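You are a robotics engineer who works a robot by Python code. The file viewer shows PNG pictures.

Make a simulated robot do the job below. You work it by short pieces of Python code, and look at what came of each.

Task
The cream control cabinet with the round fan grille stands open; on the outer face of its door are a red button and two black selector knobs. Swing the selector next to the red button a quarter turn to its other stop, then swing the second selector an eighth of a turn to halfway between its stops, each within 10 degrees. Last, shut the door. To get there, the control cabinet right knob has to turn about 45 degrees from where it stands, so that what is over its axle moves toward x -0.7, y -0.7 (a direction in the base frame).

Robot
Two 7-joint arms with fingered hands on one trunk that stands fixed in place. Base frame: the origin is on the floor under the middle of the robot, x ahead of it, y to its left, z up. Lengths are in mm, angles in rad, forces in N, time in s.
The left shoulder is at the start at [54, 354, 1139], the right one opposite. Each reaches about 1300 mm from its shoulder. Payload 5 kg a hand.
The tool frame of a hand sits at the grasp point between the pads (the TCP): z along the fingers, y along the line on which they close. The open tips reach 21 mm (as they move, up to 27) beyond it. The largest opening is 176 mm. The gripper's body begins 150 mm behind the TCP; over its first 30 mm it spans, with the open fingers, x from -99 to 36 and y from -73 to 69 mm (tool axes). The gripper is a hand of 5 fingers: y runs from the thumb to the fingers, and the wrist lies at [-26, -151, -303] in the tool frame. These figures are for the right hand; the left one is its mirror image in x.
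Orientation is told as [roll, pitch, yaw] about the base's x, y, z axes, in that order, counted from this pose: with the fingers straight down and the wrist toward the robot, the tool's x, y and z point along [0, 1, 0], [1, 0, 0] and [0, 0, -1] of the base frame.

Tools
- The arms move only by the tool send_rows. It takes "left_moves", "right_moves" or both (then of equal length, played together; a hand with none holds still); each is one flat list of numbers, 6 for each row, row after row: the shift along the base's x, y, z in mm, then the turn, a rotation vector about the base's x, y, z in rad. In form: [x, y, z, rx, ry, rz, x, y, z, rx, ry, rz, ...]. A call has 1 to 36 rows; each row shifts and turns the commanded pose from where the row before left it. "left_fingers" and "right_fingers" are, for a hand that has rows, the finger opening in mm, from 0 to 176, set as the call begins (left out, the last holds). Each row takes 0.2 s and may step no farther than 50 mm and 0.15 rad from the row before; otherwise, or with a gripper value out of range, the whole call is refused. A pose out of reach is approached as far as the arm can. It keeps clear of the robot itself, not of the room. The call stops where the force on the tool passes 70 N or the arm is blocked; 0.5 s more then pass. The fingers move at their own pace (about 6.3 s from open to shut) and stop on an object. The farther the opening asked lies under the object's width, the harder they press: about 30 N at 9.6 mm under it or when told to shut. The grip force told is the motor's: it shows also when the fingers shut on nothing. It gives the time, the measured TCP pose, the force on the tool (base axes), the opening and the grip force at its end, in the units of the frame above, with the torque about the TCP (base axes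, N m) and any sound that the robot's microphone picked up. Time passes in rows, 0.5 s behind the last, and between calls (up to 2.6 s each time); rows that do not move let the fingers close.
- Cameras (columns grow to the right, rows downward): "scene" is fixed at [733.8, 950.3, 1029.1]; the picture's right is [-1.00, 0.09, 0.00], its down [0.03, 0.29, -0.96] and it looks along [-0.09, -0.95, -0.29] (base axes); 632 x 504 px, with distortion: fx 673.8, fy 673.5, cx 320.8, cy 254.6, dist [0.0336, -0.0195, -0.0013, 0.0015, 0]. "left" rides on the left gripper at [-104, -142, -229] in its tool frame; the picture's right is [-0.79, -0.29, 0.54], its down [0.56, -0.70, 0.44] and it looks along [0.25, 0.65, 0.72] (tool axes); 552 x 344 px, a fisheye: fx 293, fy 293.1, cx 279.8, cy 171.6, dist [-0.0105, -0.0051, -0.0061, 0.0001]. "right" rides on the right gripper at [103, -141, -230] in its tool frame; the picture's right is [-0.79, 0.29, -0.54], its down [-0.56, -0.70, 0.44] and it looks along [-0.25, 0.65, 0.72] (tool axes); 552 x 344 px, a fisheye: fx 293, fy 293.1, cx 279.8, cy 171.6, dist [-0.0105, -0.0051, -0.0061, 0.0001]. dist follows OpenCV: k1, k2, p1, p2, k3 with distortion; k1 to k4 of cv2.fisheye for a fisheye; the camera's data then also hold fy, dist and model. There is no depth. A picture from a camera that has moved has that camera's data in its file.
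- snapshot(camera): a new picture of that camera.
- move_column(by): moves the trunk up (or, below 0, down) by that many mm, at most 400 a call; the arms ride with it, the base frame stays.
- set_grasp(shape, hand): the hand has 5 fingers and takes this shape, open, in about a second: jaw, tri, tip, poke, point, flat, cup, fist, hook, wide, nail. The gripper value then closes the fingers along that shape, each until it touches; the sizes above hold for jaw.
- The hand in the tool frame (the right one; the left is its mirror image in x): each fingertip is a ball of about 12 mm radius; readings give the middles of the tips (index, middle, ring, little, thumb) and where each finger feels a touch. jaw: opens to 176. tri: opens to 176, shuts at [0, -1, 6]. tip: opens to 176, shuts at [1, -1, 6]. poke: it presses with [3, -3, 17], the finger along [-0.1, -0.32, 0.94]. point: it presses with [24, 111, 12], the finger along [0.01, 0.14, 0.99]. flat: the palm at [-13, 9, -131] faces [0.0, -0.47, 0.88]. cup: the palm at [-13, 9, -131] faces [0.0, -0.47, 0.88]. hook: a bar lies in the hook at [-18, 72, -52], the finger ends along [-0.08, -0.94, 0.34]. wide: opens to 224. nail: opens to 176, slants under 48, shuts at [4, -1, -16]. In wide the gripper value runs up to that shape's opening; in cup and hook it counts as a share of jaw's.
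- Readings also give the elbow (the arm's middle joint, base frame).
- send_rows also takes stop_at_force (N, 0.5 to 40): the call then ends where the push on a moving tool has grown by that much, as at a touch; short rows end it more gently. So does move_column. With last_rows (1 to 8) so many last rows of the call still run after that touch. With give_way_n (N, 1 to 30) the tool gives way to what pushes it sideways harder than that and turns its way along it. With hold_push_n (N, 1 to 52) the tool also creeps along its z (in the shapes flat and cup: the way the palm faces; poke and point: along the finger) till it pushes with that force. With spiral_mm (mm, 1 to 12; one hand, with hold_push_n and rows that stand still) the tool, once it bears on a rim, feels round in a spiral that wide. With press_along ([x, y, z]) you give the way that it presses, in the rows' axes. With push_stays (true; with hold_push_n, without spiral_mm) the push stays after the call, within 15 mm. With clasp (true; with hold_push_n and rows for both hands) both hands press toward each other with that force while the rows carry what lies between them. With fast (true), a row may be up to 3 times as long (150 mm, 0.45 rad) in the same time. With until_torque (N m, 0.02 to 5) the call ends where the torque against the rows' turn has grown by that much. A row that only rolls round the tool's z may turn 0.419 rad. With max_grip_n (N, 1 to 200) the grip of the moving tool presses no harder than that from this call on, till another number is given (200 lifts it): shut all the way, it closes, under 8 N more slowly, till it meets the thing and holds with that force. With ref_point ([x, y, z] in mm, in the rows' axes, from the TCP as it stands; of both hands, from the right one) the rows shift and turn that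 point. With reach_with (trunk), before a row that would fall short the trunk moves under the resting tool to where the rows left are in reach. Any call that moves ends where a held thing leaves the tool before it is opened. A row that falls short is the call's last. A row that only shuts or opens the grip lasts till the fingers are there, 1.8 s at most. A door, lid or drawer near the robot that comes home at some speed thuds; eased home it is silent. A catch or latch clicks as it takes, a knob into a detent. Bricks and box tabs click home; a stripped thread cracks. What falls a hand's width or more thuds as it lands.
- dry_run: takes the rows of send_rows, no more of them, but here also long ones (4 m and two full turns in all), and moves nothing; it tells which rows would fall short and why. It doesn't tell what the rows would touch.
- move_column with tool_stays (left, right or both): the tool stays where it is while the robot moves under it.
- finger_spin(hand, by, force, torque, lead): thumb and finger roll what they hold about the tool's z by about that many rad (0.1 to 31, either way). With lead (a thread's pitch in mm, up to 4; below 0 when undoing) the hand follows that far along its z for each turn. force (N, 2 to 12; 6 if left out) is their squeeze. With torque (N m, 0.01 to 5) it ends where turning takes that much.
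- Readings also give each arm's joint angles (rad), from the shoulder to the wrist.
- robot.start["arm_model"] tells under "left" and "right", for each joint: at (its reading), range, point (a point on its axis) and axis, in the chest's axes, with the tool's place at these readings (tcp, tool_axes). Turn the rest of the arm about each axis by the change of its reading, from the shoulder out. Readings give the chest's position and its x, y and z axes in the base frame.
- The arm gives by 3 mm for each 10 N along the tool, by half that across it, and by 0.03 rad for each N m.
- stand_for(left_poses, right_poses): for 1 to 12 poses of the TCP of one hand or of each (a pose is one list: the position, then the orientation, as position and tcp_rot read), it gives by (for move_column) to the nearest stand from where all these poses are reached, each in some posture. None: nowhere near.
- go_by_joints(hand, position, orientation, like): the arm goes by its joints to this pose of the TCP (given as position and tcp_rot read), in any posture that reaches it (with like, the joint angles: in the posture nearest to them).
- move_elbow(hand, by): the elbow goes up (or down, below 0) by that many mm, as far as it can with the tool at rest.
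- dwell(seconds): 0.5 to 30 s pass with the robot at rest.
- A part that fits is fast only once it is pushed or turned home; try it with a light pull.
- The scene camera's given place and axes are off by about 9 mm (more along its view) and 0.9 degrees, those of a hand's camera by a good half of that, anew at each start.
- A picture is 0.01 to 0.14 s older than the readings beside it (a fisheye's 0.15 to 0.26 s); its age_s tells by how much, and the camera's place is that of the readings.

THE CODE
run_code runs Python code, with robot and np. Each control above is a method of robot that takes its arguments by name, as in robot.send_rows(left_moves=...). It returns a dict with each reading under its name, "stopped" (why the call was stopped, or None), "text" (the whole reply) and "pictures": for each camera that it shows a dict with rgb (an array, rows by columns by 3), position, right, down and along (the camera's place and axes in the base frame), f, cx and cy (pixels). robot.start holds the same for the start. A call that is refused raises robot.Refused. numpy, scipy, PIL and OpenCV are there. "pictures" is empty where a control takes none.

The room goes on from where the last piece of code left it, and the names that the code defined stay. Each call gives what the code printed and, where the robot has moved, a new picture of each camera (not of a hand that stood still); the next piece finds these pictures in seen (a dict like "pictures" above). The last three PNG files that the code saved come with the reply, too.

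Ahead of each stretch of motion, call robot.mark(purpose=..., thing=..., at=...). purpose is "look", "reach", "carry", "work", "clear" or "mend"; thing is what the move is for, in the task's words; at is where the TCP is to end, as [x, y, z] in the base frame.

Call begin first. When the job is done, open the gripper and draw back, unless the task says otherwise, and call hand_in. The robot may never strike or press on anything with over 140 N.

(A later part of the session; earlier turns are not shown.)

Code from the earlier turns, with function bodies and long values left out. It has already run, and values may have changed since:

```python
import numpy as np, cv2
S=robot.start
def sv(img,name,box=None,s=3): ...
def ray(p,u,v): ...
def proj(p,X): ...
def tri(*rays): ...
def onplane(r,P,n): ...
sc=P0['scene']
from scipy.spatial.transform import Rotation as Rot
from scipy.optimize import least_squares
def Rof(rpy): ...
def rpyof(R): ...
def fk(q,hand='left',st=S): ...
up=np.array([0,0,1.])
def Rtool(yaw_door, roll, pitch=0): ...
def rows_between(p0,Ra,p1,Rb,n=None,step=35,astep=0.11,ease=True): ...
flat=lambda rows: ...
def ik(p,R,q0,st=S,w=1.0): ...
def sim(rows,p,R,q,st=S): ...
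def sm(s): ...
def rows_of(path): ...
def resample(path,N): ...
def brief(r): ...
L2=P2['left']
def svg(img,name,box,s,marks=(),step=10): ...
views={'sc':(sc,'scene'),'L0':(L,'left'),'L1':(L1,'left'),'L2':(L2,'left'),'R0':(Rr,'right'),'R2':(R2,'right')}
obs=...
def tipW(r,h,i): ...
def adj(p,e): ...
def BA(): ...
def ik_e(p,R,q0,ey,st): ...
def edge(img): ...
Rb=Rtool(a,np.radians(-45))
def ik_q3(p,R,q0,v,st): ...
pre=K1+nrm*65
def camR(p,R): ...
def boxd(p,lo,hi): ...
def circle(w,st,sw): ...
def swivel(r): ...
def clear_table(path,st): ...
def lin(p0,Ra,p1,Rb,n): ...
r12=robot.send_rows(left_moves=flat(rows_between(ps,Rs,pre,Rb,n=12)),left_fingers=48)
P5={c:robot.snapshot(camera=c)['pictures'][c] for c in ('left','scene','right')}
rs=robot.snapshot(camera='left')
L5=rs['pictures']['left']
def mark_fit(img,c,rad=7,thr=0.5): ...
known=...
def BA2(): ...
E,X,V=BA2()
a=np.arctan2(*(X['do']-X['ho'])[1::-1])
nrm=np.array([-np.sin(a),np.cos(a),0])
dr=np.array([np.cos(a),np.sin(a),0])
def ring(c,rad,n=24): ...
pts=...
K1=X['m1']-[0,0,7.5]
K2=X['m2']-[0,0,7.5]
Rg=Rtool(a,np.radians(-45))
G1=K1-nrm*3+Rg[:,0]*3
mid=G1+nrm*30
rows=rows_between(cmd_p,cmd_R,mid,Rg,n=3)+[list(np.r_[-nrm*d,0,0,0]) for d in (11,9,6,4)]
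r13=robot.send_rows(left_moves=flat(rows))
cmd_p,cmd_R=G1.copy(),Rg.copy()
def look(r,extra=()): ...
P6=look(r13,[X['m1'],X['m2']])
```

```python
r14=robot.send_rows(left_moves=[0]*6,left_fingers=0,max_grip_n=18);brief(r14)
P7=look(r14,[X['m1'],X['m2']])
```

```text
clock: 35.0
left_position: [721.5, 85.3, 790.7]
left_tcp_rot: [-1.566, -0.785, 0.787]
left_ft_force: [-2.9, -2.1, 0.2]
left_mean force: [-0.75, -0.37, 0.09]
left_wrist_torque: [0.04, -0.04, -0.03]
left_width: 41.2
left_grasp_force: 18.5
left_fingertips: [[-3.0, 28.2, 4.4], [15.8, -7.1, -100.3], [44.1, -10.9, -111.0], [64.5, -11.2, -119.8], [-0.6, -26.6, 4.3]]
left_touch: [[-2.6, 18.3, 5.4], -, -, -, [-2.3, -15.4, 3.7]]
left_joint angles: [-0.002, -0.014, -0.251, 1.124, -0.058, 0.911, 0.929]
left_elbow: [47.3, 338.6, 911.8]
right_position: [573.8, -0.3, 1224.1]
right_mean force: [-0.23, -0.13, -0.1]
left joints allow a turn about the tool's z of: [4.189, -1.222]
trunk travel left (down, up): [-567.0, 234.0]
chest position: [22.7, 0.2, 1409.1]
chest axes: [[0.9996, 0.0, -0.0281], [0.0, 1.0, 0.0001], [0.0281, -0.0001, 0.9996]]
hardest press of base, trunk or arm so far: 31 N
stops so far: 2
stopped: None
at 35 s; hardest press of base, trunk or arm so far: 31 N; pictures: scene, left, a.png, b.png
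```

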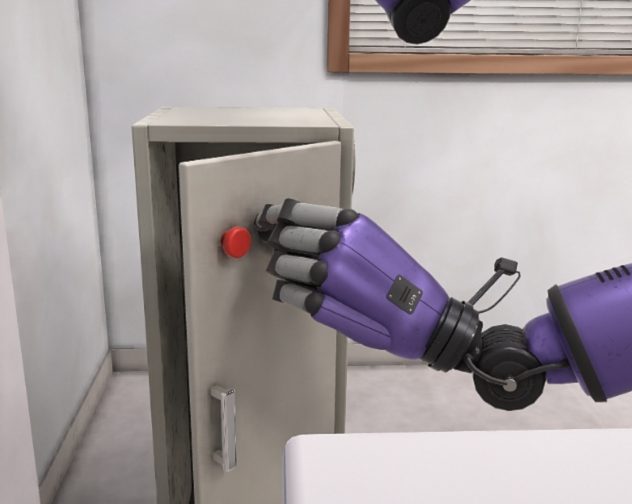

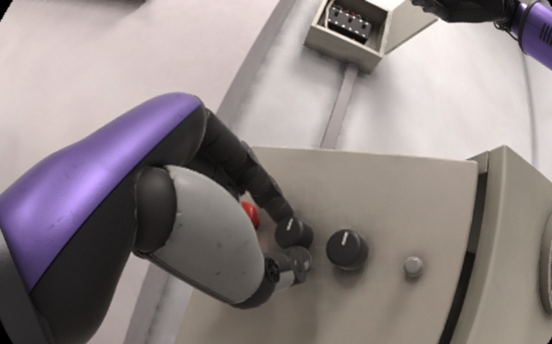

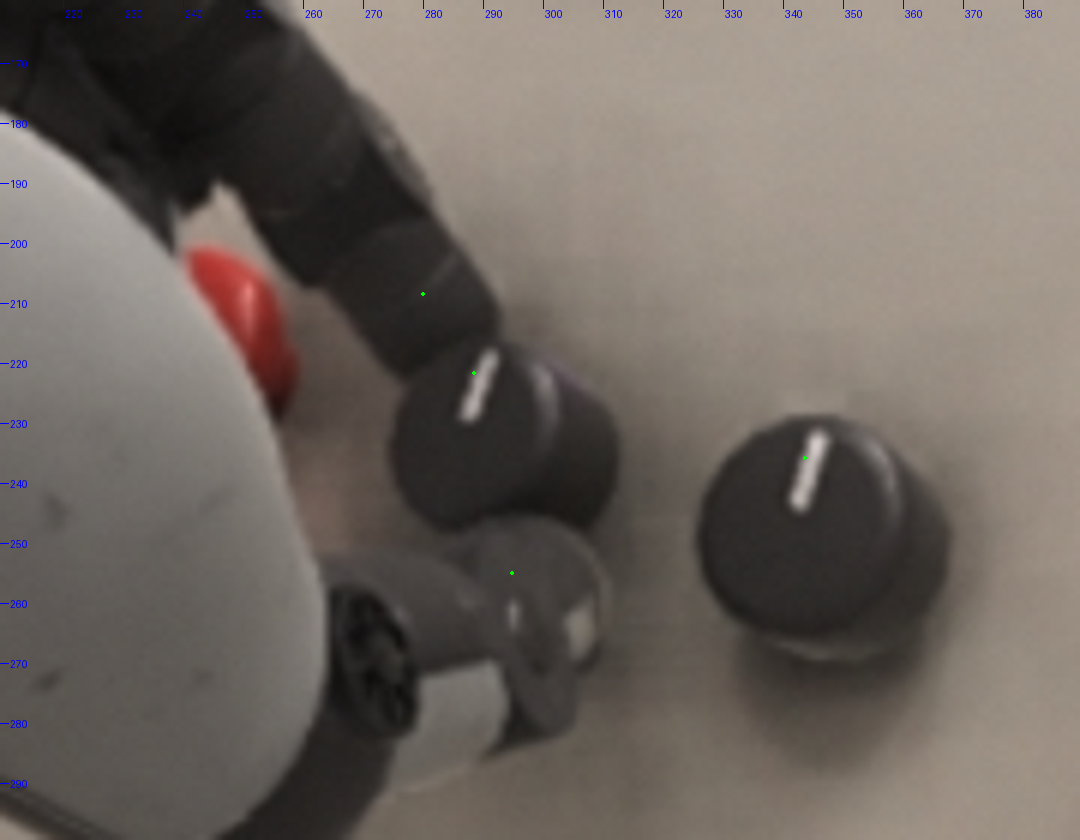

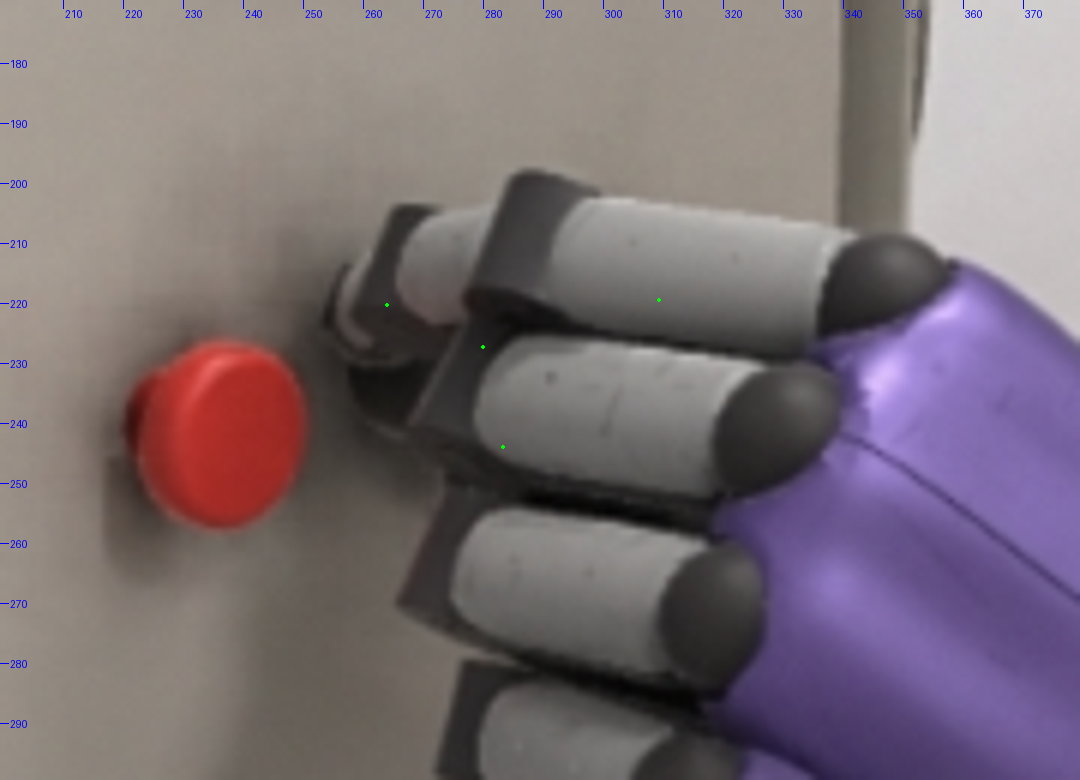

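```python
a1=a-np.radians(.8);n1=np.array([-np.sin(a1),np.cos(a1),0]);d1=np.array([np.cos(a1),np.sin(a1),0])
def turn_path(p,R,ct,axis,steps):
    c=p+R@ct;out=[(p,R)]
    for t in np.cumsum(steps):
        Q=Rot.from_rotvec(axis*t).as_matrix();out.append((c+Q@(p-c),Q@R))
    return out
steps=[.05,.1]+[.125]*10+[.08,.05,.04];print(sum(steps))
tp=turn_path(cmd_p,cmd_R,np.array([-2.5,1.4,4]),-n1,steps);rows=rows_of(tp)
t=robot.dry_run(left_moves=flat(rows))['text'];print(t)
if t.startswith('every row'):
    robot.mark(purpose='work',thing='selector next to the red button',at=[float(x) for x in tp[-1][0]])
    r15=robot.send_rows(left_moves=flat(rows),until_torque=0.35);brief(r15);print(tp[-1][0],rpyof(tp[-1][1]))
    print('torque about axis',np.array(r15['left_wrist_torque'])@-n1)
    P8=look(r15)
```

```text
1.57
every row is in reach
left fingertips at the last pose, as now bent (base frame): [[711.0, 68.0, 813.0], [666.0, 170.0, 799.0], [674.0, 194.0, 816.0], [678.0, 210.0, 830.0], [740.0, 96.0, 777.0]]
clock: 38.4
left_position: [722.6, 85.9, 795.3]
left_tcp_rot: [1.607, -0.782, -2.398]
left_ft_force: [-3.8, -2.2, 1.3]
left_wrist_torque: [0.0, -0.03, -0.16]
left_width: 35.6
left_grasp_force: 17.9
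left_fingertips: [[-1.7, 28.0, 6.9], [14.6, -4.2, -103.4], [43.9, -7.3, -115.0], [65.3, -10.1, -123.3], [0.5, -25.5, 3.7]]
left_touch: [[-2.2, 18.9, 6.4], -, -, -, [-2.6, -14.1, 4.1]]
left_joint angles: [0.321, 0.211, -0.403, 0.857, -0.609, 1.438, 0.017]
left_elbow: [203.8, 443.0, 951.9]
right_position: [573.7, -0.4, 1224.4]
left joints allow a turn about the tool's z of: [2.618, -2.967]
trunk travel left (down, up): [-567.0, 234.0]
chest position: [22.5, 0.3, 1409.1]
chest axes: [[0.9996, 0.0, -0.028], [0.0, 1.0, 0.0], [0.028, 0.0, 0.9996]]
heard: click
hardest press of base, trunk or arm so far: 31 N
stops so far: 2
stopped: None
[721.04   85.641 794.279] [ 1.591 -0.786 -2.383]
torque about axis 0.02148170930795598
at 38 s; hardest press of base, trunk or arm so far: 31 N; pictures: scene, left, a.png, b.png
```

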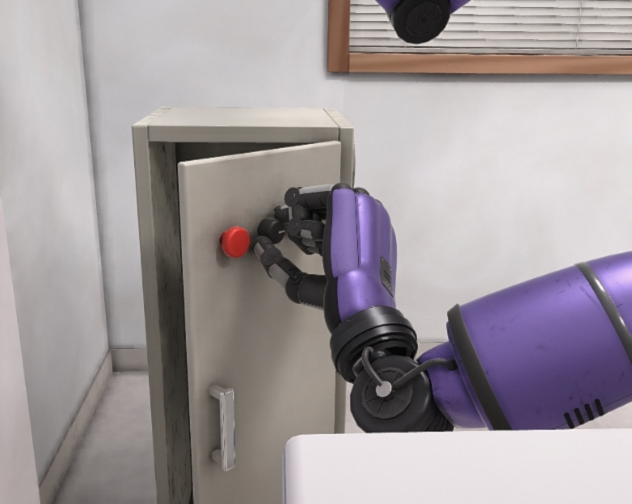

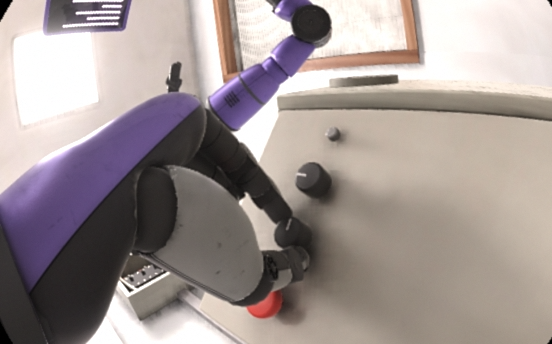

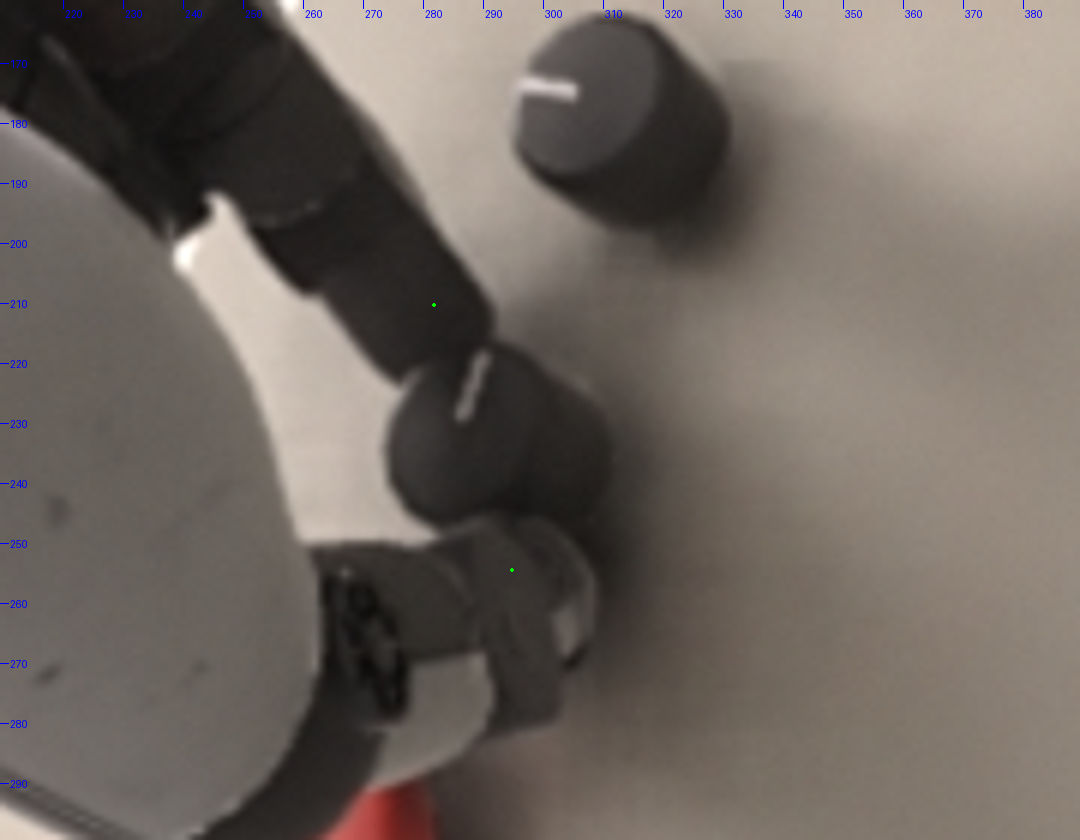

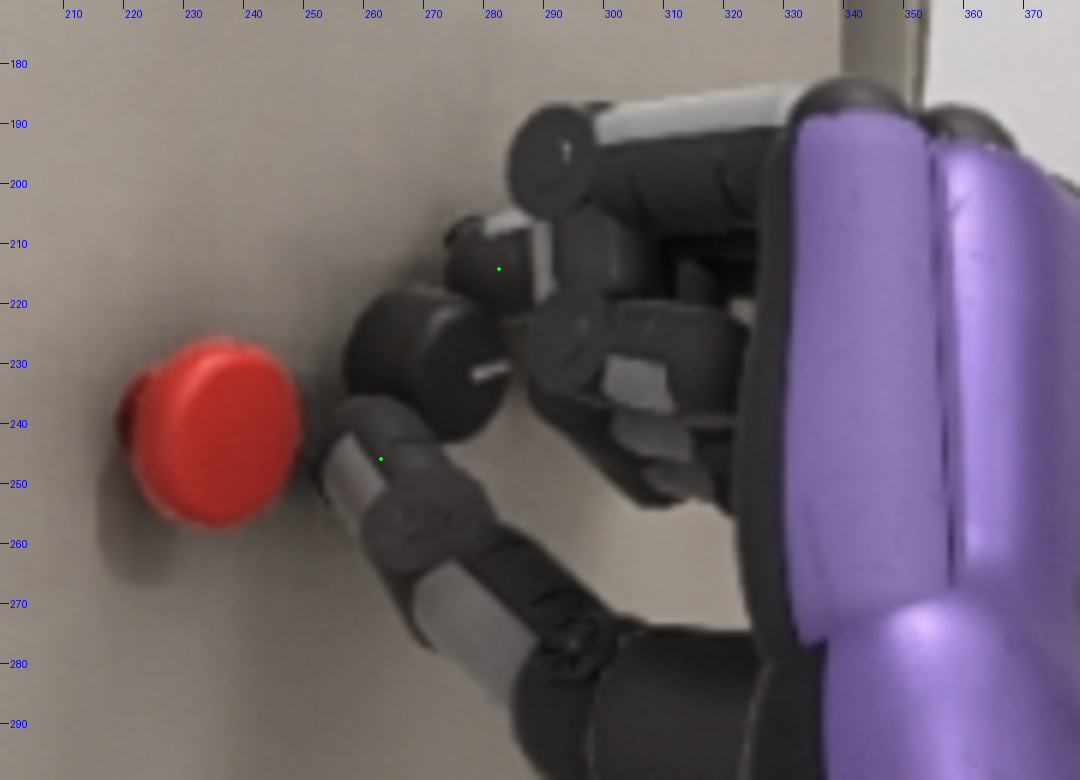

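```python
cmd_p,cmd_R=tp[-1]
H=X['ho']-nrm*7+dr*0   # hinge guess
def door_pt(P,ang): return H+Rot.from_rotvec([0,0,ang-a]).as_matrix()@(P-H)
def redc(img):
    f=img.astype(float);m=(f[...,0]>1.7*f[...,1])&(f[...,0]>1.7*f[...,2])&(f[...,0]>110);m[:150]=0
    v,u=np.nonzero(m);return np.array([u.mean(),v.mean()]),m.sum()
def door_angle(img):
    d=redc(img)[0]-redc(sc['rgb'])[0];A=np.radians(np.arange(-5,60,.05))
    pr=proj(V['sc'],[door_pt(X['red'],t) for t in A])-proj(V['sc'],X['red'])
    e=np.linalg.norm(pr-d,axis=1);return A[e.argmin()],e.min()
def mark_angle(pic,cam,c,rad,ang):
    p=adj(pic,E[cam]);n=np.array([-np.sin(ang),np.cos(ang),0]);d=np.array([np.cos(ang),np.sin(ang),0])
    uv,dv,sz=mark_fit(pic['rgb'],c,rad);F=door_pt(X['m1'],ang)
    v=onplane(ray(p,*(uv+dv*3)),F,n)-onplane(ray(p,*(uv-dv*3)),F,n)
    th=np.degrees(np.arctan2(-v@d,v[2]));th=(th+45)%180-45
    return round(th,1),uv,sz,onplane(ray(p,*uv),F,n)
for P in(P6,P7,P8): t,e=door_angle(P['scene']['rgb']);print(np.degrees(t),e)
a2=t
print('start',mark_angle(L5,'left',(315.2,238.6),6.5,a),mark_angle(L5,'left',(363,251.7),7,a))
print('gripped',mark_angle(P7['left'],'left',(289,223.7),7,a1))
print('now k1',mark_angle(P8['left'],'left',(288.3,223.7),6.8,a2),mark_angle(P8['scene'],'scene',(281,231.3),3.2,a2))
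print('now k2',mark_angle(P8['left'],'left',(301.3,174.2),4.8,a2),door_pt(X['m2'],a2))
print('k1 centre felt',np.array(r14['left_position'])+Rof(r14['left_tcp_rot'])@[-2.45,1.45,-2.5],np.array(r15['left_position'])+Rof(r15['left_tcp_rot'])@[-2.4,2.4,-2.5],door_pt(K1,a1),door_pt(K1,a2))
```

```text
44.04999999999983 0.028778223663234036
44.14999999999983 0.04869075683765905
43.699999999999825 0.07813351061770428
start (np.float64(-2.4), array([315.192, 238.401]), array([2.33, 9.29]), array([716.289,  85.167, 800.343])) (np.float64(-0.6), array([363.112, 251.386]), array([ 2.385, 10.809]), array([673.558,  42.33 , 800.119]))
gripped (np.float64(-0.2), array([289.349, 224.047]), array([ 2.516, 11.2  ]), array([717.233,  82.975, 798.76 ]))
now k1 (np.float64(89.5), array([288.192, 224.144]), array([ 2.139, 11.857]), array([717.081,  80.651, 794.724])) (np.float64(90.4), array([280.785, 231.403]), array([1.505, 5.604]), array([714.614,  78.293, 793.041]))
now k2 (np.float64(1.1), array([300.469, 173.963]), array([2.2  , 9.067]), array([678.184,  43.48 , 802.043])) [675.87   40.892 800.368]
k1 centre felt [719.233  86.551 793.466] [718.423  85.335 795.225] [717.845  83.571 792.923] [719.177  82.654 792.923]
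at 38 s; hardest press of base, trunk or arm so far: 31 N; pictures: none, as the robot has not moved
```

```python
n2=np.array([-np.sin(a2),np.cos(a2),0]);d2=np.array([np.cos(a2),np.sin(a2),0])
K2n=door_pt(K2,a2)-d2*0.6
Rg2=Rtool(a2,np.radians(-5));G2=K2n-n2*1.2+Rg2@np.array([2.4,-1.6,0])
from scipy.interpolate import BSpline
ctrl=np.array([cmd_p,cmd_p+n2*22,cmd_p+n2*42,G2+n2*42,G2+n2*22,G2])
sp=BSpline([0,0,0,.25,.5,.75,1,1,1],ctrl,2)
rv=Rot.from_matrix(Rg2@cmd_R.T).as_rotvec()
path=[(sp(s),Rot.from_rotvec(rv*sm((s-.15)/.65)).as_matrix()@cmd_R) for s in np.linspace(0,1,61)]
c=np.r_[0,np.cumsum([np.linalg.norm(r[:3]) for r in rows_of(path)])]
ss=[np.interp((.6*t+.4*sm(t))*c[-1],c,np.linspace(0,1,61)) for t in np.linspace(0,1,17)]
path=[(sp(s),Rot.from_rotvec(rv*np.clip((i-2)/11,0,1)).as_matrix()@cmd_R) for i,s in enumerate(ss)]
for p,R in path: print(((p-K2n)@d2).round(1),((p-K2n)@n2).round(1),end=' | ')
rows=rows_of(path)
t=robot.dry_run(left_moves=flat(rows))['text'];print(t)
if t.startswith('every row'):
    robot.mark(purpose='clear',thing='selector next to the red button',at=[float(x) for x in cmd_p])
    r16=robot.send_rows(left_moves=[0]*6,left_fingers=52);brief(r16)
    if r16['left_width']>46:
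        robot.mark(purpose='reach',thing='second selector',at=[float(x) for x in G2])
        r17=robot.send_rows(left_moves=flat(rows));brief(r17);cmd_p,cmd_R=G2.copy(),Rg2.copy();print(G2)
        P9=look(r17,[door_pt(X['m2'],a2)])
```

```text
64.2 1.1 | 64.2 6.8 | 64.2 13.5 | 64.2 21.2 | 64.2 29.7 | 61.7 37.9 | 52.8 41.2 | 43.0 42.0 | 32.9 42.0 | 22.9 41.3 | 13.2 39.6 | 4.6 35.7 | 2.3 27.3 | 2.3 18.8 | 2.3 11.2 | 2.3 4.4 | 2.3 -1.2 | every row is in reach
left fingertips at the last pose, as now bent (base frame): [[685.0, 38.0, 820.0], [620.0, 127.0, 786.0], [632.0, 155.0, 781.0], [641.0, 175.0, 776.0], [683.0, 39.0, 767.0]]
clock: 40.7
left_position: [723.3, 85.8, 796.0]
left_tcp_rot: [1.607, -0.784, -2.4]
left_ft_force: [0.1, 0.2, -0.3]
left_mean force: [0.34, -0.1, -0.41]
left_wrist_torque: [0.02, 0.03, 0.02]
left_width: 50.5
left_grasp_force: 0.1
left_fingertips: [[0.2, 39.2, 6.7], [14.8, -6.6, -84.2], [43.9, -11.7, -97.2], [63.6, -14.4, -109.7], [-0.2, -41.0, 6.5]]
left_joint angles: [0.318, 0.213, -0.401, 0.866, -0.607, 1.435, 0.021]
left_elbow: [200.7, 442.6, 948.9]
right_position: [574.0, -0.4, 1224.1]
right_mean force: [0.06, 0.18, 0.0]
left joints allow a turn about the tool's z of: [2.618, -2.967]
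trunk travel left (down, up): [-567.0, 234.0]
chest position: [23.0, 0.3, 1409.1]
chest axes: [[0.9996, 0.0, -0.0283], [0.0, 1.0, 0.0], [0.0283, 0.0, 0.9996]]
hardest press of base, trunk or arm so far: 31 N
stops so far: 2
stopped: None
clock: 44.3
left_position: [680.4, 42.0, 791.9]
left_tcp_rot: [-1.621, -1.482, 0.812]
left_ft_force: [-1.0, 0.8, -0.2]
left_wrist_torque: [0.1, 0.1, -0.06]
left_width: 51.1
left_grasp_force: 0.1
left_fingertips: [[0.2, 39.2, 6.7], [15.3, -6.6, -83.0], [44.5, -12.0, -97.2], [64.4, -13.7, -107.6], [-0.8, -40.0, 5.0]]
left_touch: [-, -, -, -, [-5.3, -45.7, 22.0]]
left_joint angles: [0.122, 0.059, -0.349, 0.935, -0.269, 1.283, 0.508]
left_elbow: [110.8, 371.9, 916.6]
right_position: [574.1, -0.4, 1224.1]
left joints allow a turn about the tool's z of: [3.316, -1.92]
trunk travel left (down, up): [-567.0, 234.0]
chest position: [22.9, 0.3, 1409.1]
chest axes: [[0.9996, 0.0, -0.0283], [0.0, 1.0, 0.0], [0.0283, 0.0, 0.9996]]
hardest press of base, trunk or arm so far: 31 N
stops so far: 2
stopped: None
[677.893  41.165 791.065]
at 44 s; hardest press of base, trunk or arm so far: 31 N; pictures: scene, left, a.png, b.png
```

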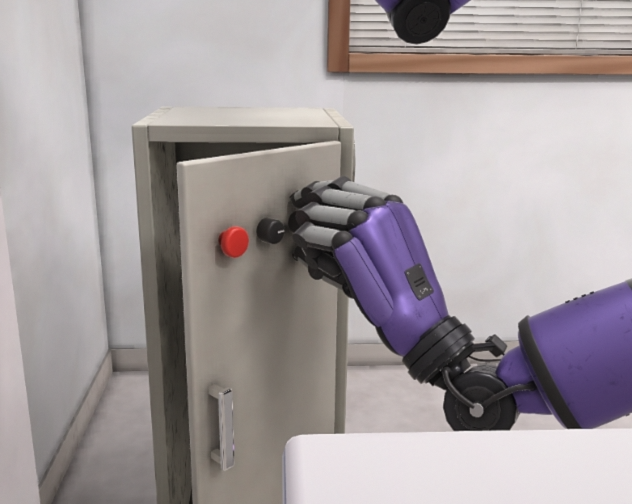

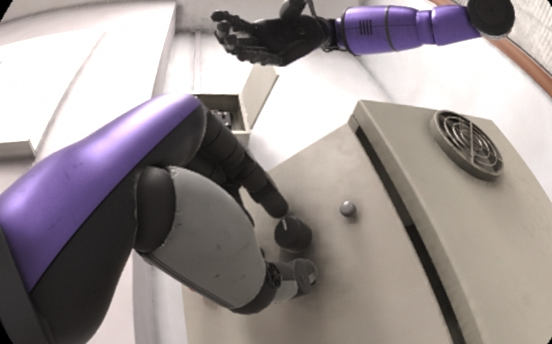

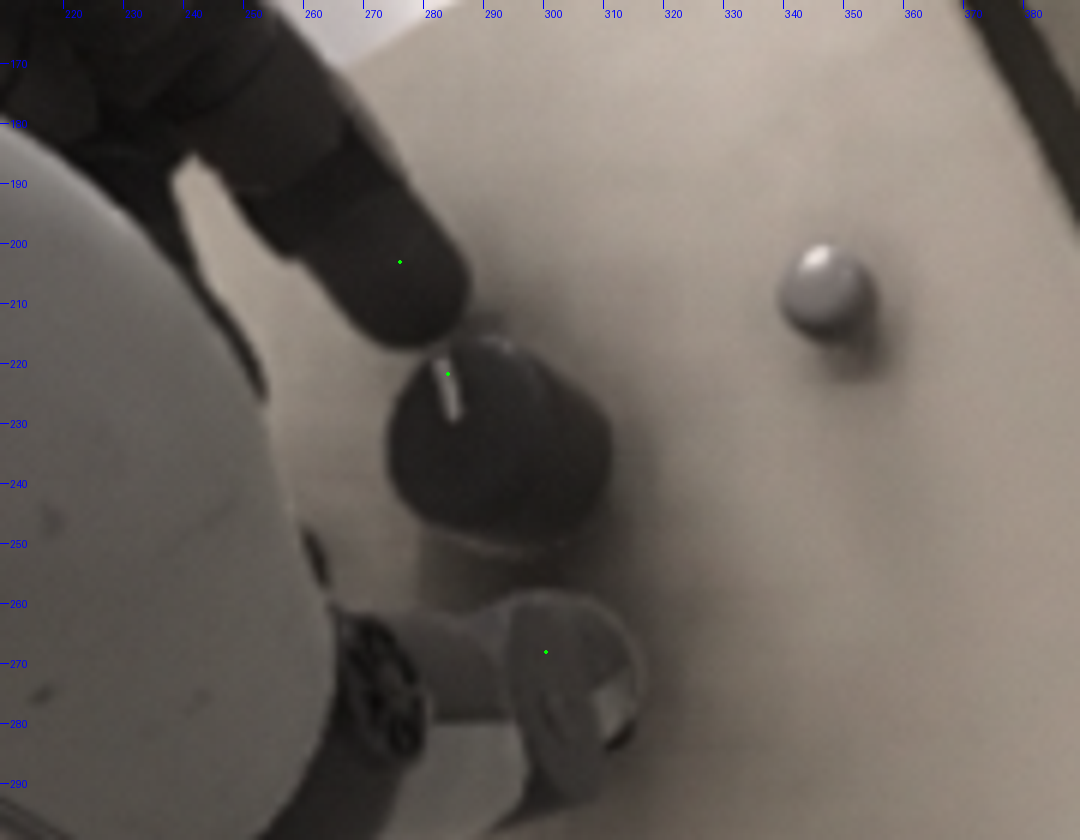

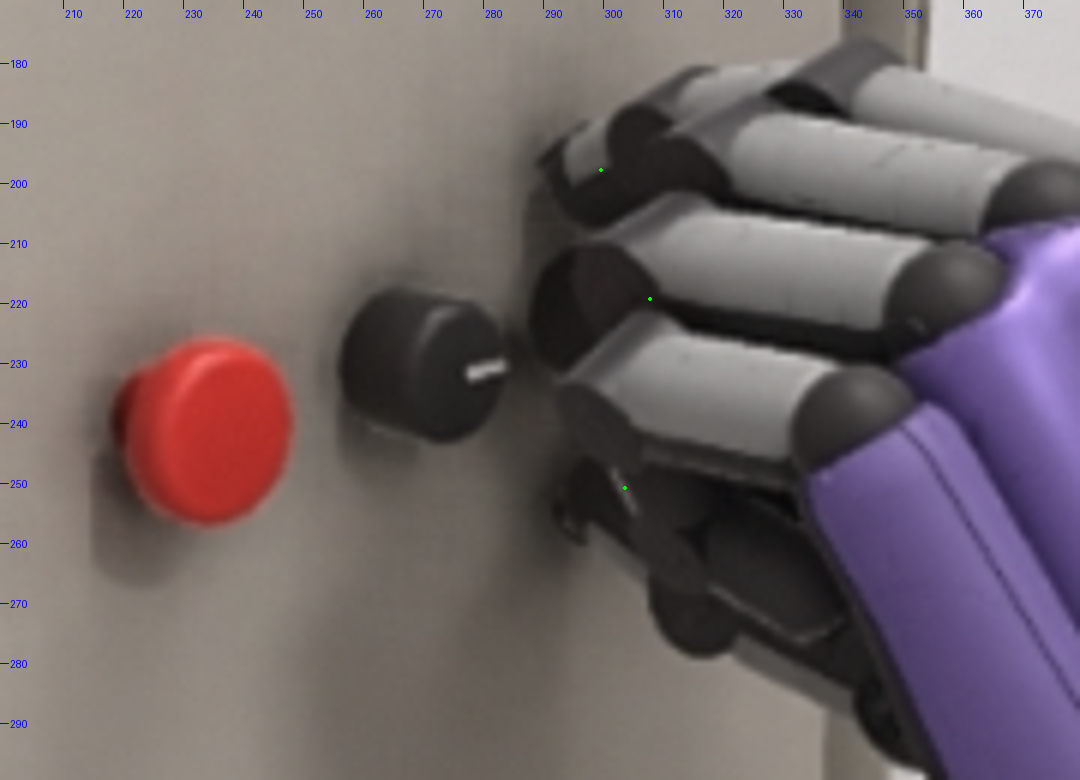

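```python
r18=robot.send_rows(left_moves=[0]*6,left_fingers=0,max_grip_n=18);brief(r18)
P10=look(r18);a3,_=door_angle(P10['scene']['rgb']);n3=np.array([-np.sin(a3),np.cos(a3),0]);d3=np.array([np.cos(a3),np.sin(a3),0])
m0=mark_angle(P9['left'],'left',(284,224.5),6,a3);m1=mark_angle(P10['left'],'left',(284,224.5),6,a3);print(np.degrees(a3),m0,m1,r18.get('left_touch'))
ft=np.array(r18['left_fingertips']);gap=ft[0][1]-ft[4][1]
if 48<gap<60 and abs(m1[0])<8:
    tot=np.radians(45-max(0,m1[0]-m0[0]));w=np.array([.4,.8,1,1,1,1,.8,.4])
    tp=turn_path(cmd_p,cmd_R,np.array([-2.2,1.8,4]),-n3,w/w.sum()*tot)
    robot.mark(purpose='work',thing='second selector',at=[float(x) for x in tp[-1][0]])
    r19=robot.send_rows(left_moves=flat(rows_of(tp)),until_torque=0.35);brief(r19);cmd_p,cmd_R=tp[-1]
    P11=look(r19);print(mark_angle(P11['left'],'left',(284,224.5),6,a3))
```

```text
clock: 46.0
left_position: [679.6, 42.5, 793.6]
left_tcp_rot: [-1.681, -1.483, 0.872]
left_ft_force: [0.0, 1.4, 3.3]
left_mean force: [-0.21, 0.73, 1.57]
left_wrist_torque: [-0.11, -0.15, 0.06]
left_width: 26.2
left_grasp_force: 17.9
left_fingertips: [[0.8, 27.0, 7.6], [14.8, -6.9, -92.6], [43.0, -11.9, -105.6], [63.3, -12.5, -115.3], [-0.2, -27.1, 4.9]]
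left_touch: [[-1.6, 19.4, 8.9], -, -, -, [-1.9, -15.7, 5.1]]
left_joint angles: [0.124, 0.059, -0.349, 0.935, -0.267, 1.286, 0.506]
left_elbow: [110.8, 371.9, 916.6]
right_position: [573.8, -0.3, 1224.2]
right_mean force: [0.07, -0.17, -0.06]
left joints allow a turn about the tool's z of: [3.316, -1.92]
trunk travel left (down, up): [-567.0, 234.0]
chest position: [22.5, 0.3, 1409.1]
chest axes: [[0.9996, 0.0, -0.028], [0.0, 1.0, -0.0001], [0.028, 0.0001, 0.9996]]
hardest press of base, trunk or arm so far: 31 N
stops so far: 2
stopped: None
43.29999999999983 (np.float64(0.5), array([284.219, 224.053]), array([ 2.269, 10.075]), array([676.733,  41.129, 798.343])) (np.float64(-0.8), array([283.651, 225.385]), array([2.303, 9.979]), array([678.707,  42.99 , 799.805])) [[-1.6, 19.4, 8.9], None, None, None, [-1.9, -15.7, 5.1]]
clock: 48.0
left_position: [680.5, 44.7, 795.4]
left_tcp_rot: [1.6, -0.87, -2.405]
left_ft_force: [-3.1, 1.0, 6.1]
left_wrist_torque: [-0.1, -0.07, -0.1]
left_width: 25.0
left_grasp_force: 17.7
left_fingertips: [[0.0, 26.1, 8.1], [15.2, -4.6, -102.9], [44.3, -8.1, -115.0], [65.4, -8.8, -123.9], [0.3, -26.1, 5.7]]
left_touch: [[-2.2, 20.2, 9.8], -, -, -, [-1.5, -14.5, 5.4]]
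left_joint angles: [0.23, 0.192, -0.429, 0.974, -0.574, 1.367, 0.056]
left_elbow: [161.3, 434.5, 933.1]
right_position: [573.9, -0.3, 1224.2]
left joints allow a turn about the tool's z of: [2.618, -2.793]
trunk travel left (down, up): [-567.0, 234.0]
chest position: [22.7, 0.3, 1409.1]
chest axes: [[0.9996, 0.0, -0.0281], [0.0, 1.0, 0.0], [0.0281, 0.0, 0.9996]]
hardest press of base, trunk or arm so far: 31 N
stops so far: 2
stopped: None
(np.float64(42.3), array([283.96 , 226.059]), array([2.164, 8.807]), array([676.457,  40.869, 799.56 ]))
at 48 s; hardest press of base, trunk or arm so far: 31 N; pictures: scene, left, a.png, b.png
```

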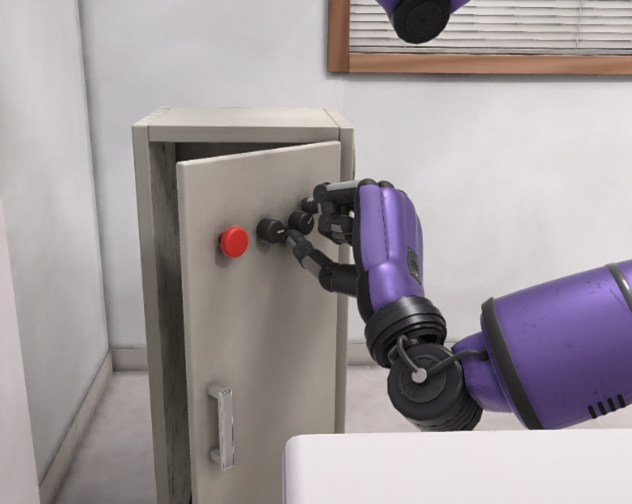

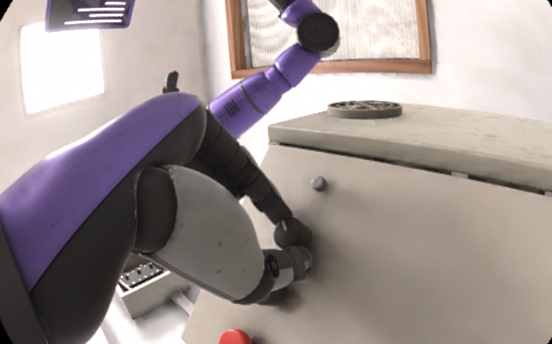

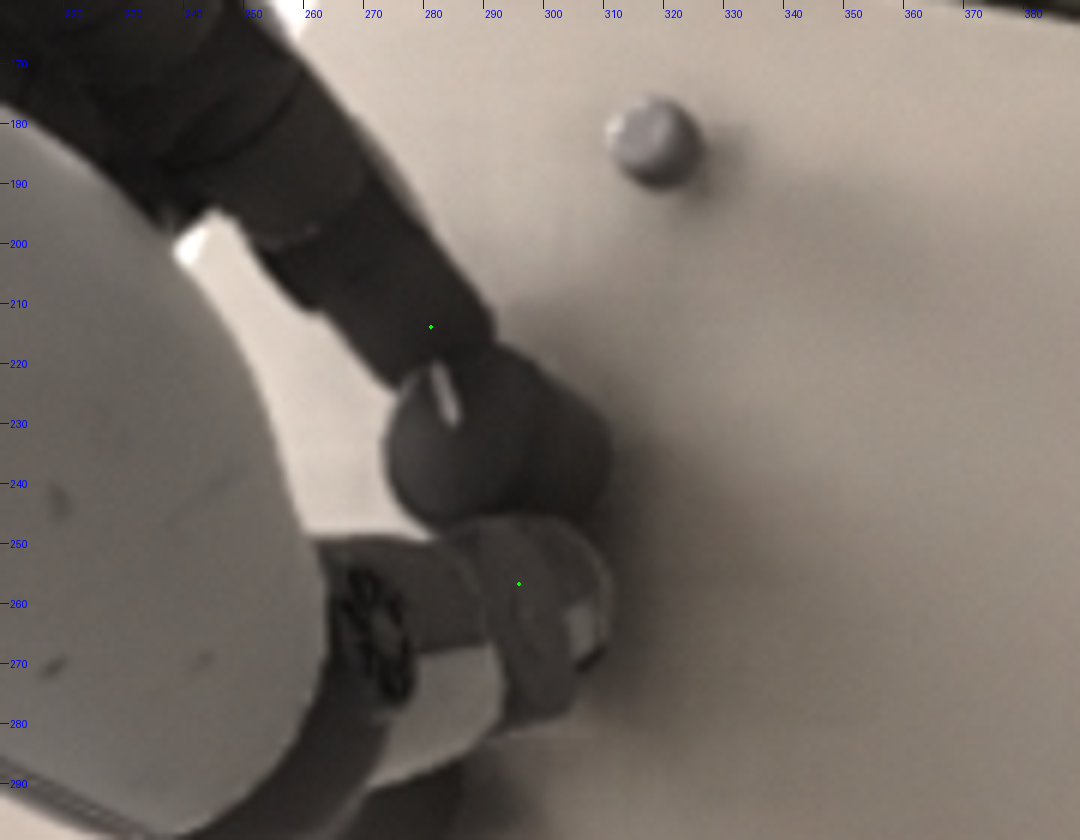

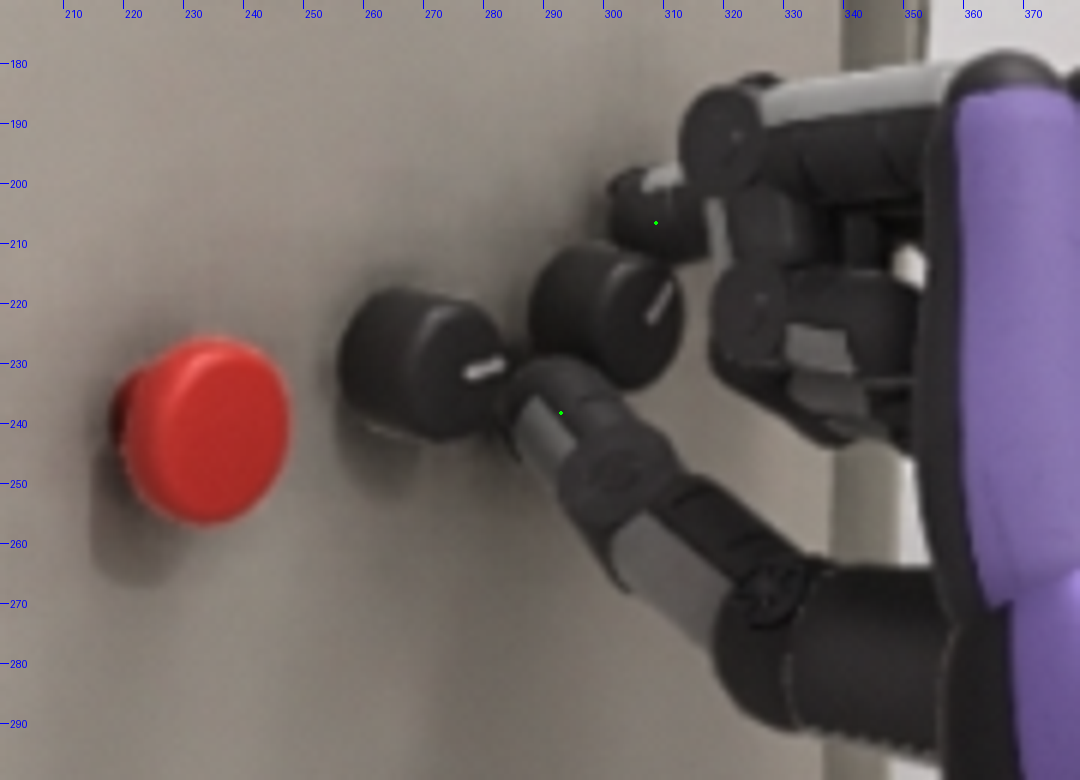

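```python
print('held',mark_angle(P11['scene'],'scene',(309.7,219.8),4.5,a3))
back=cmd_p+n3*40
robot.mark(purpose='clear',thing='second selector',at=[float(x) for x in back])
r20=robot.send_rows(left_moves=[0]*6,left_fingers=52);print(r20['left_width'],r20.get('left_touch'),r20['stopped'])
if r20['left_width']>45:
    r21=robot.send_rows(left_moves=flat([np.r_[n3*d,0,0,0] for d in (8,12,12,8)]));brief(r21);cmd_p=back
    P12=look(r21);a4,_=door_angle(P12['scene']['rgb']);print(np.degrees(a4))
    def knob_read(P,cam,K,ang,th,rad):
        d=np.array([np.cos(ang),np.sin(ang),0]);M=door_pt(K,ang)+7.5*(np.cos(th)*up-np.sin(th)*d)
        c=proj(adj(P[cam],E[cam]),M)[0]
        for _ in range(2): c=mark_fit(P[cam]['rgb'],c,rad)[0]
        return mark_angle(P[cam],cam,c,rad,ang)[:3]
    print('k1',knob_read(P12,'scene',K1,a4,np.pi/2,3.4));print('k2',knob_read(P12,'scene',K2,a4,np.pi/4,4.3),knob_read(P12,'left',K2,a4,np.pi/4,5.3))
```

```text
held (np.float64(75.7), array([310.642, 220.03 ]), array([4.725, 8.703]), array([671.404,  36.107, 798.04 ]))
53.2 None None
clock: 51.3
left_position: [653.2, 70.9, 793.6]
left_tcp_rot: [1.586, -0.876, -2.394]
left_ft_force: [-0.2, -0.3, 0.2]
left_wrist_torque: [-0.04, -0.04, -0.02]
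left_width: 53.0
left_grasp_force: 0.2
left_fingertips: [[0.1, 39.7, 7.5], [14.9, -7.6, -83.0], [42.9, -11.6, -96.6], [63.2, -13.7, -107.7], [-0.5, -39.8, 4.6]]
left_joint angles: [0.168, 0.243, -0.417, 1.056, -0.562, 1.361, 0.077]
left_elbow: [128.8, 459.1, 931.1]
right_position: [574.3, -0.4, 1224.0]
left joints allow a turn about the tool's z of: [2.618, -2.793]
trunk travel left (down, up): [-567.0, 234.0]
chest position: [23.1, 0.1, 1409.1]
chest axes: [[0.9996, 0.0, -0.0285], [0.0, 1.0, 0.0001], [0.0285, -0.0001, 0.9996]]
hardest press of base, trunk or arm so far: 31 N
stops so far: 2
stopped: None
43.14999999999983
k1 (np.float64(88.2), array([280.148, 231.077]), array([1.678, 6.286]))
k2 (np.float64(61.7), array([310.311, 219.743]), array([4.182, 8.083])) (np.float64(38.1), array([299.403, 229.489]), array([ 7.036, 12.057]))
at 51 s; hardest press of base, trunk or arm so far: 31 N; pictures: scene, left, a.png, b.png
```

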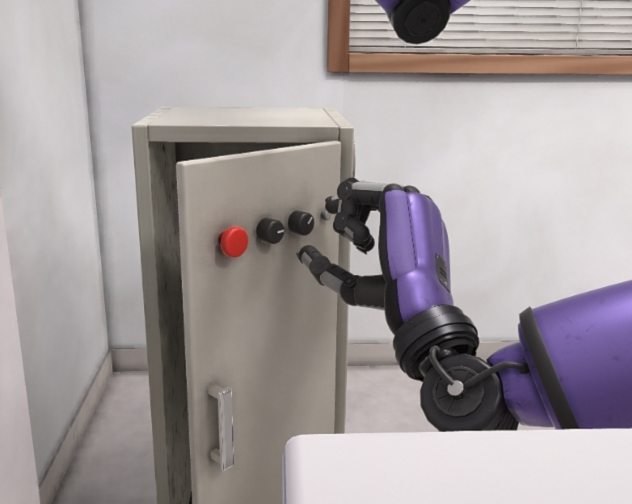

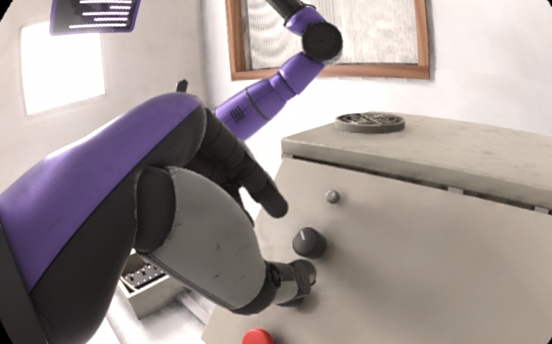

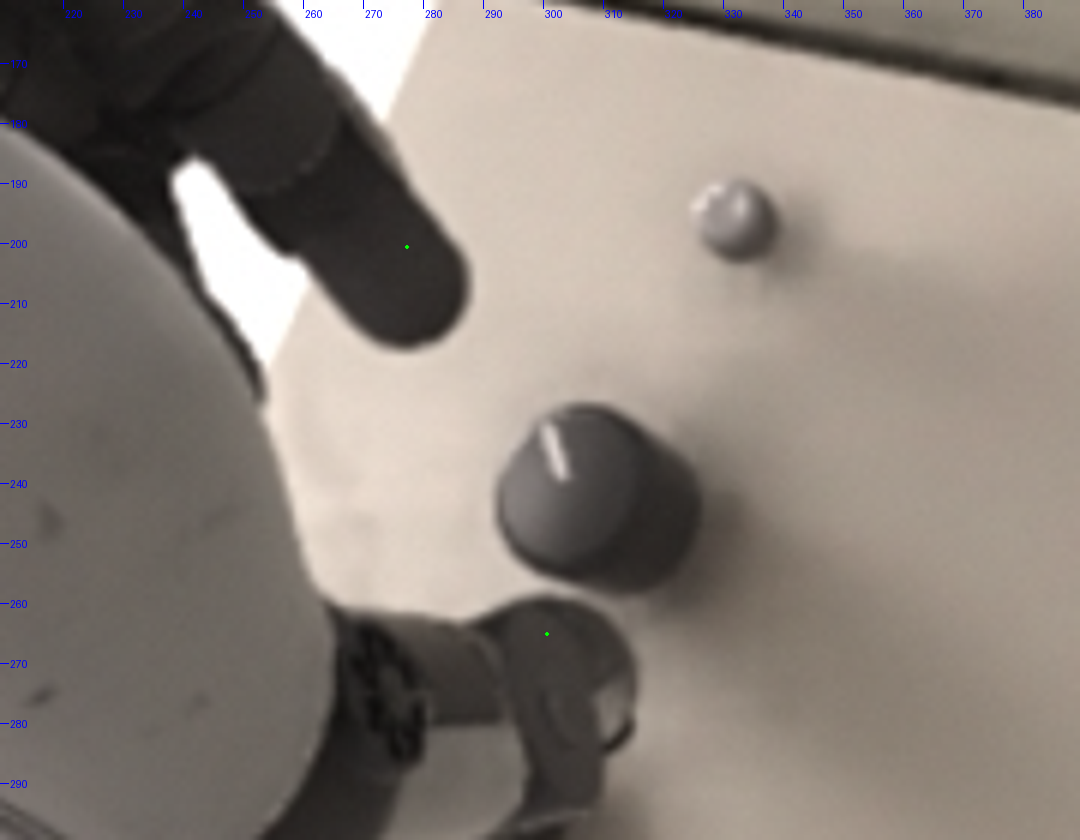

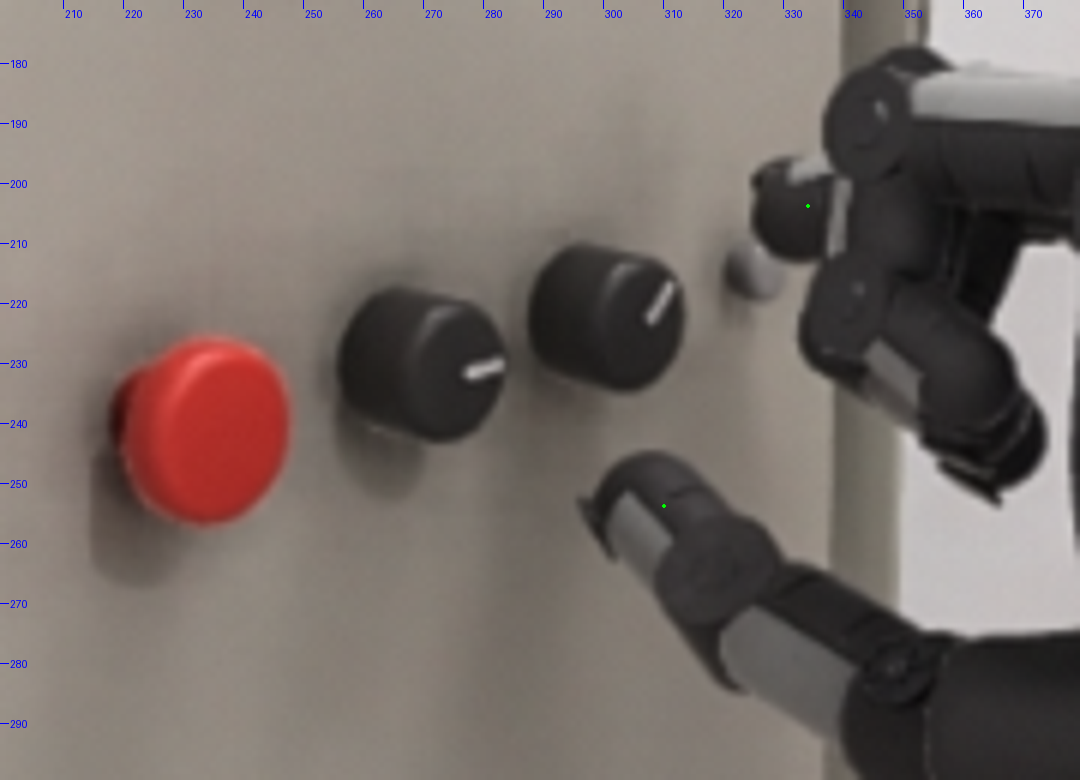

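```python
def seg_angle(pic,cam,p1,p2,ang,hw=1.8):
    g=pic['rgb'].astype(np.float32).mean(2);from scipy.ndimage import map_coordinates as mc
    p1=np.array(p1,float);p2=np.array(p2,float)
    for _ in range(3):
        t=(p2-p1)/np.linalg.norm(p2-p1);nn=np.array([-t[1],t[0]]);o=np.linspace(-hw,hw,19);ss=np.linspace(.1,.8,8);cs=[]
        for s in ss:
            q=p1+(p2-p1)*s+o[:,None]*nn;v=mc(g,[q[:,1],q[:,0]],order=3);w=np.clip(v-(v.min()+v.max())/2,0,None);cs.append(w@o/w.sum())
        k,b=np.polyfit(ss,cs,1);p1,p2=p1+nn*b,p2+nn*(k+b)
    p=adj(pic,E[cam]);n=np.array([-np.sin(ang),np.cos(ang),0]);d=np.array([np.cos(ang),np.sin(ang),0]);F=door_pt(X['m1'],ang)
    v=onplane(ray(p,*p2),F,n)-onplane(ray(p,*p1),F,n);return round(float(np.degrees(np.arctan2(-v@d,v[2]))),1)
print('k2',seg_angle(P12['scene'],'scene',(307.8,223.2),(311.5,216.8),a4),seg_angle(P12['left'],'left',(303.6,239),(300.3,230.2),a4),'k1',seg_angle(P12['scene'],'scene',(277.3,231.9),(283,230.2),a4))
H=X['ho'].copy()
ct=np.array([0,19,20.]);SR=195;ZP=866
def push_pose(ang,gap=0):
    n=np.array([-np.sin(ang),np.cos(ang),0]);d=np.array([np.cos(ang),np.sin(ang),0])
    yaw=np.interp(ang,[0,a4],[np.radians(22),a4])
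    R=Rtool(yaw,np.radians(38))@Rot.from_rotvec([np.radians(24),0,0]).as_matrix()
    C=H+d*SR+n*gap;C[2]=ZP;return C-R@ct,R
pS,RS=push_pose(a4,0);rv=Rot.from_matrix(RS@cmd_R.T).as_rotvec()
ctrl=np.array([cmd_p,pS+n3*42,pS])
path=[((1-s)**2*ctrl[0]+2*s*(1-s)*ctrl[1]+s*s*ctrl[2],Rot.from_rotvec(rv*min(1,s/.8)).as_matrix()@cmd_R) for s in (0,.04,.12,.23,.36,.5,.64,.78,.9,1)]
w=np.array([.6,.8,1,1,1,1,1,1,1,.9,.75,.6,.45]);angs=a4-np.cumsum(w/w.sum()*(a4-np.radians(5)))
path+=[push_pose(t) for t in angs];rowsA=rows_of(path)
pathB=[push_pose(np.radians(t)) for t in np.arange(5,-2.1,-.7)];rowsB=rows_of(pathB)
print([round(np.linalg.norm(r[:3]),1) for r in rowsA+rowsB])
clear_table(path[::3]+pathB[-1:],r21)
print(robot.dry_run(left_moves=flat(rowsA+rowsB))['text'])
# hand spheres against the three controls
sph=[([0,40,6],14),([0,-40,5],14),([0,13,6],14),([0,-13,5],14),([0,-35,-30],17),([0,-60,-70],20),([19,55,-40],18),([70,45,-50],18),([-104,-142,-229],25)]
for i,(p,R) in enumerate(path+pathB[1:]):
    ang=a4 if i<10 else (list(angs)+list(np.radians(np.arange(4.3,-2.1,-.7))))[i-10]
    use=sph if i<6 else sph[2:]
    print(int(min(np.linalg.norm(p+R@np.array(c,float)-door_pt(K-nrm*10,ang))-rr-24 for c,rr in use for K in(K1,K2,X['red']+nrm*4))),end=' ')
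```

```text
k2 44.9 44.6 k1 88.5
[np.float64(9.3), np.float64(17.5), np.float64(21.6), np.float64(22.0), np.float64(19.5), np.float64(15.7), np.float64(12.6), np.float64(9.5), np.float64(8.0), np.float64(7.1), np.float64(9.5), np.float64(11.8), np.float64(11.8), np.float64(11.8), np.float64(11.8), np.float64(11.7), np.float64(11.7), np.float64(11.7), np.float64(10.5), np.float64(8.7), np.float64(7.0), np.float64(5.2), np.float64(2.4), np.float64(2.4), np.float64(2.4), np.float64(2.4), np.float64(2.4), np.float64(2.4), np.float64(2.4), np.float64(2.4), np.float64(2.4), np.float64(2.4)]
[651.  71. 793.] [517. 371. 703.] [264, 229, 199, 177, 165, 166, 179, 201, 229]
[681.  98. 820.] [519. 393. 758.] [252, 210, 171, 141, 124, 127, 145, 175, 212]
[724. 119. 850.] [518. 396. 843.] [244, 193, 145, 106, 87, 96, 127, 171, 220]
[750. 110. 859.] [530. 377. 874.] [244, 192, 145, 110, 97, 112, 147, 193, 243]
[769.  90. 859.] [569. 371. 874.] [251, 205, 166, 140, 134, 149, 179, 220, 266]
[789.  60. 859.] [614. 357. 874.] [270, 231, 201, 184, 182, 195, 220, 255, 296]
[803.  28. 859.] [654. 338. 874.] [297, 265, 242, 230, 230, 240, 262, 292, 327]
[809.   2. 859.] [682. 321. 874.] [320, 293, 274, 265, 265, 274, 293, 319, 350]
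[812. -26. 859.] [702. 298. 874.] [343, 320, 304, 296, 296, 305, 322, 345, 373]
every row is in reach
left fingertips at the last pose, as now bent (base frame): [[804.0, -54.0, 885.0], [780.0, 46.0, 890.0], [794.0, 67.0, 908.0], [803.0, 83.0, 922.0], [832.0, -6.0, 829.0]]
7 8 12 10 14 20 29 25 23 21 21 21 22 22 23 23 24 24 24 25 25 25 26 26 26 26 26 26 26 26 27 27 27
at 51 s; hardest press of base, trunk or arm so far: 31 N; pictures: scene
```

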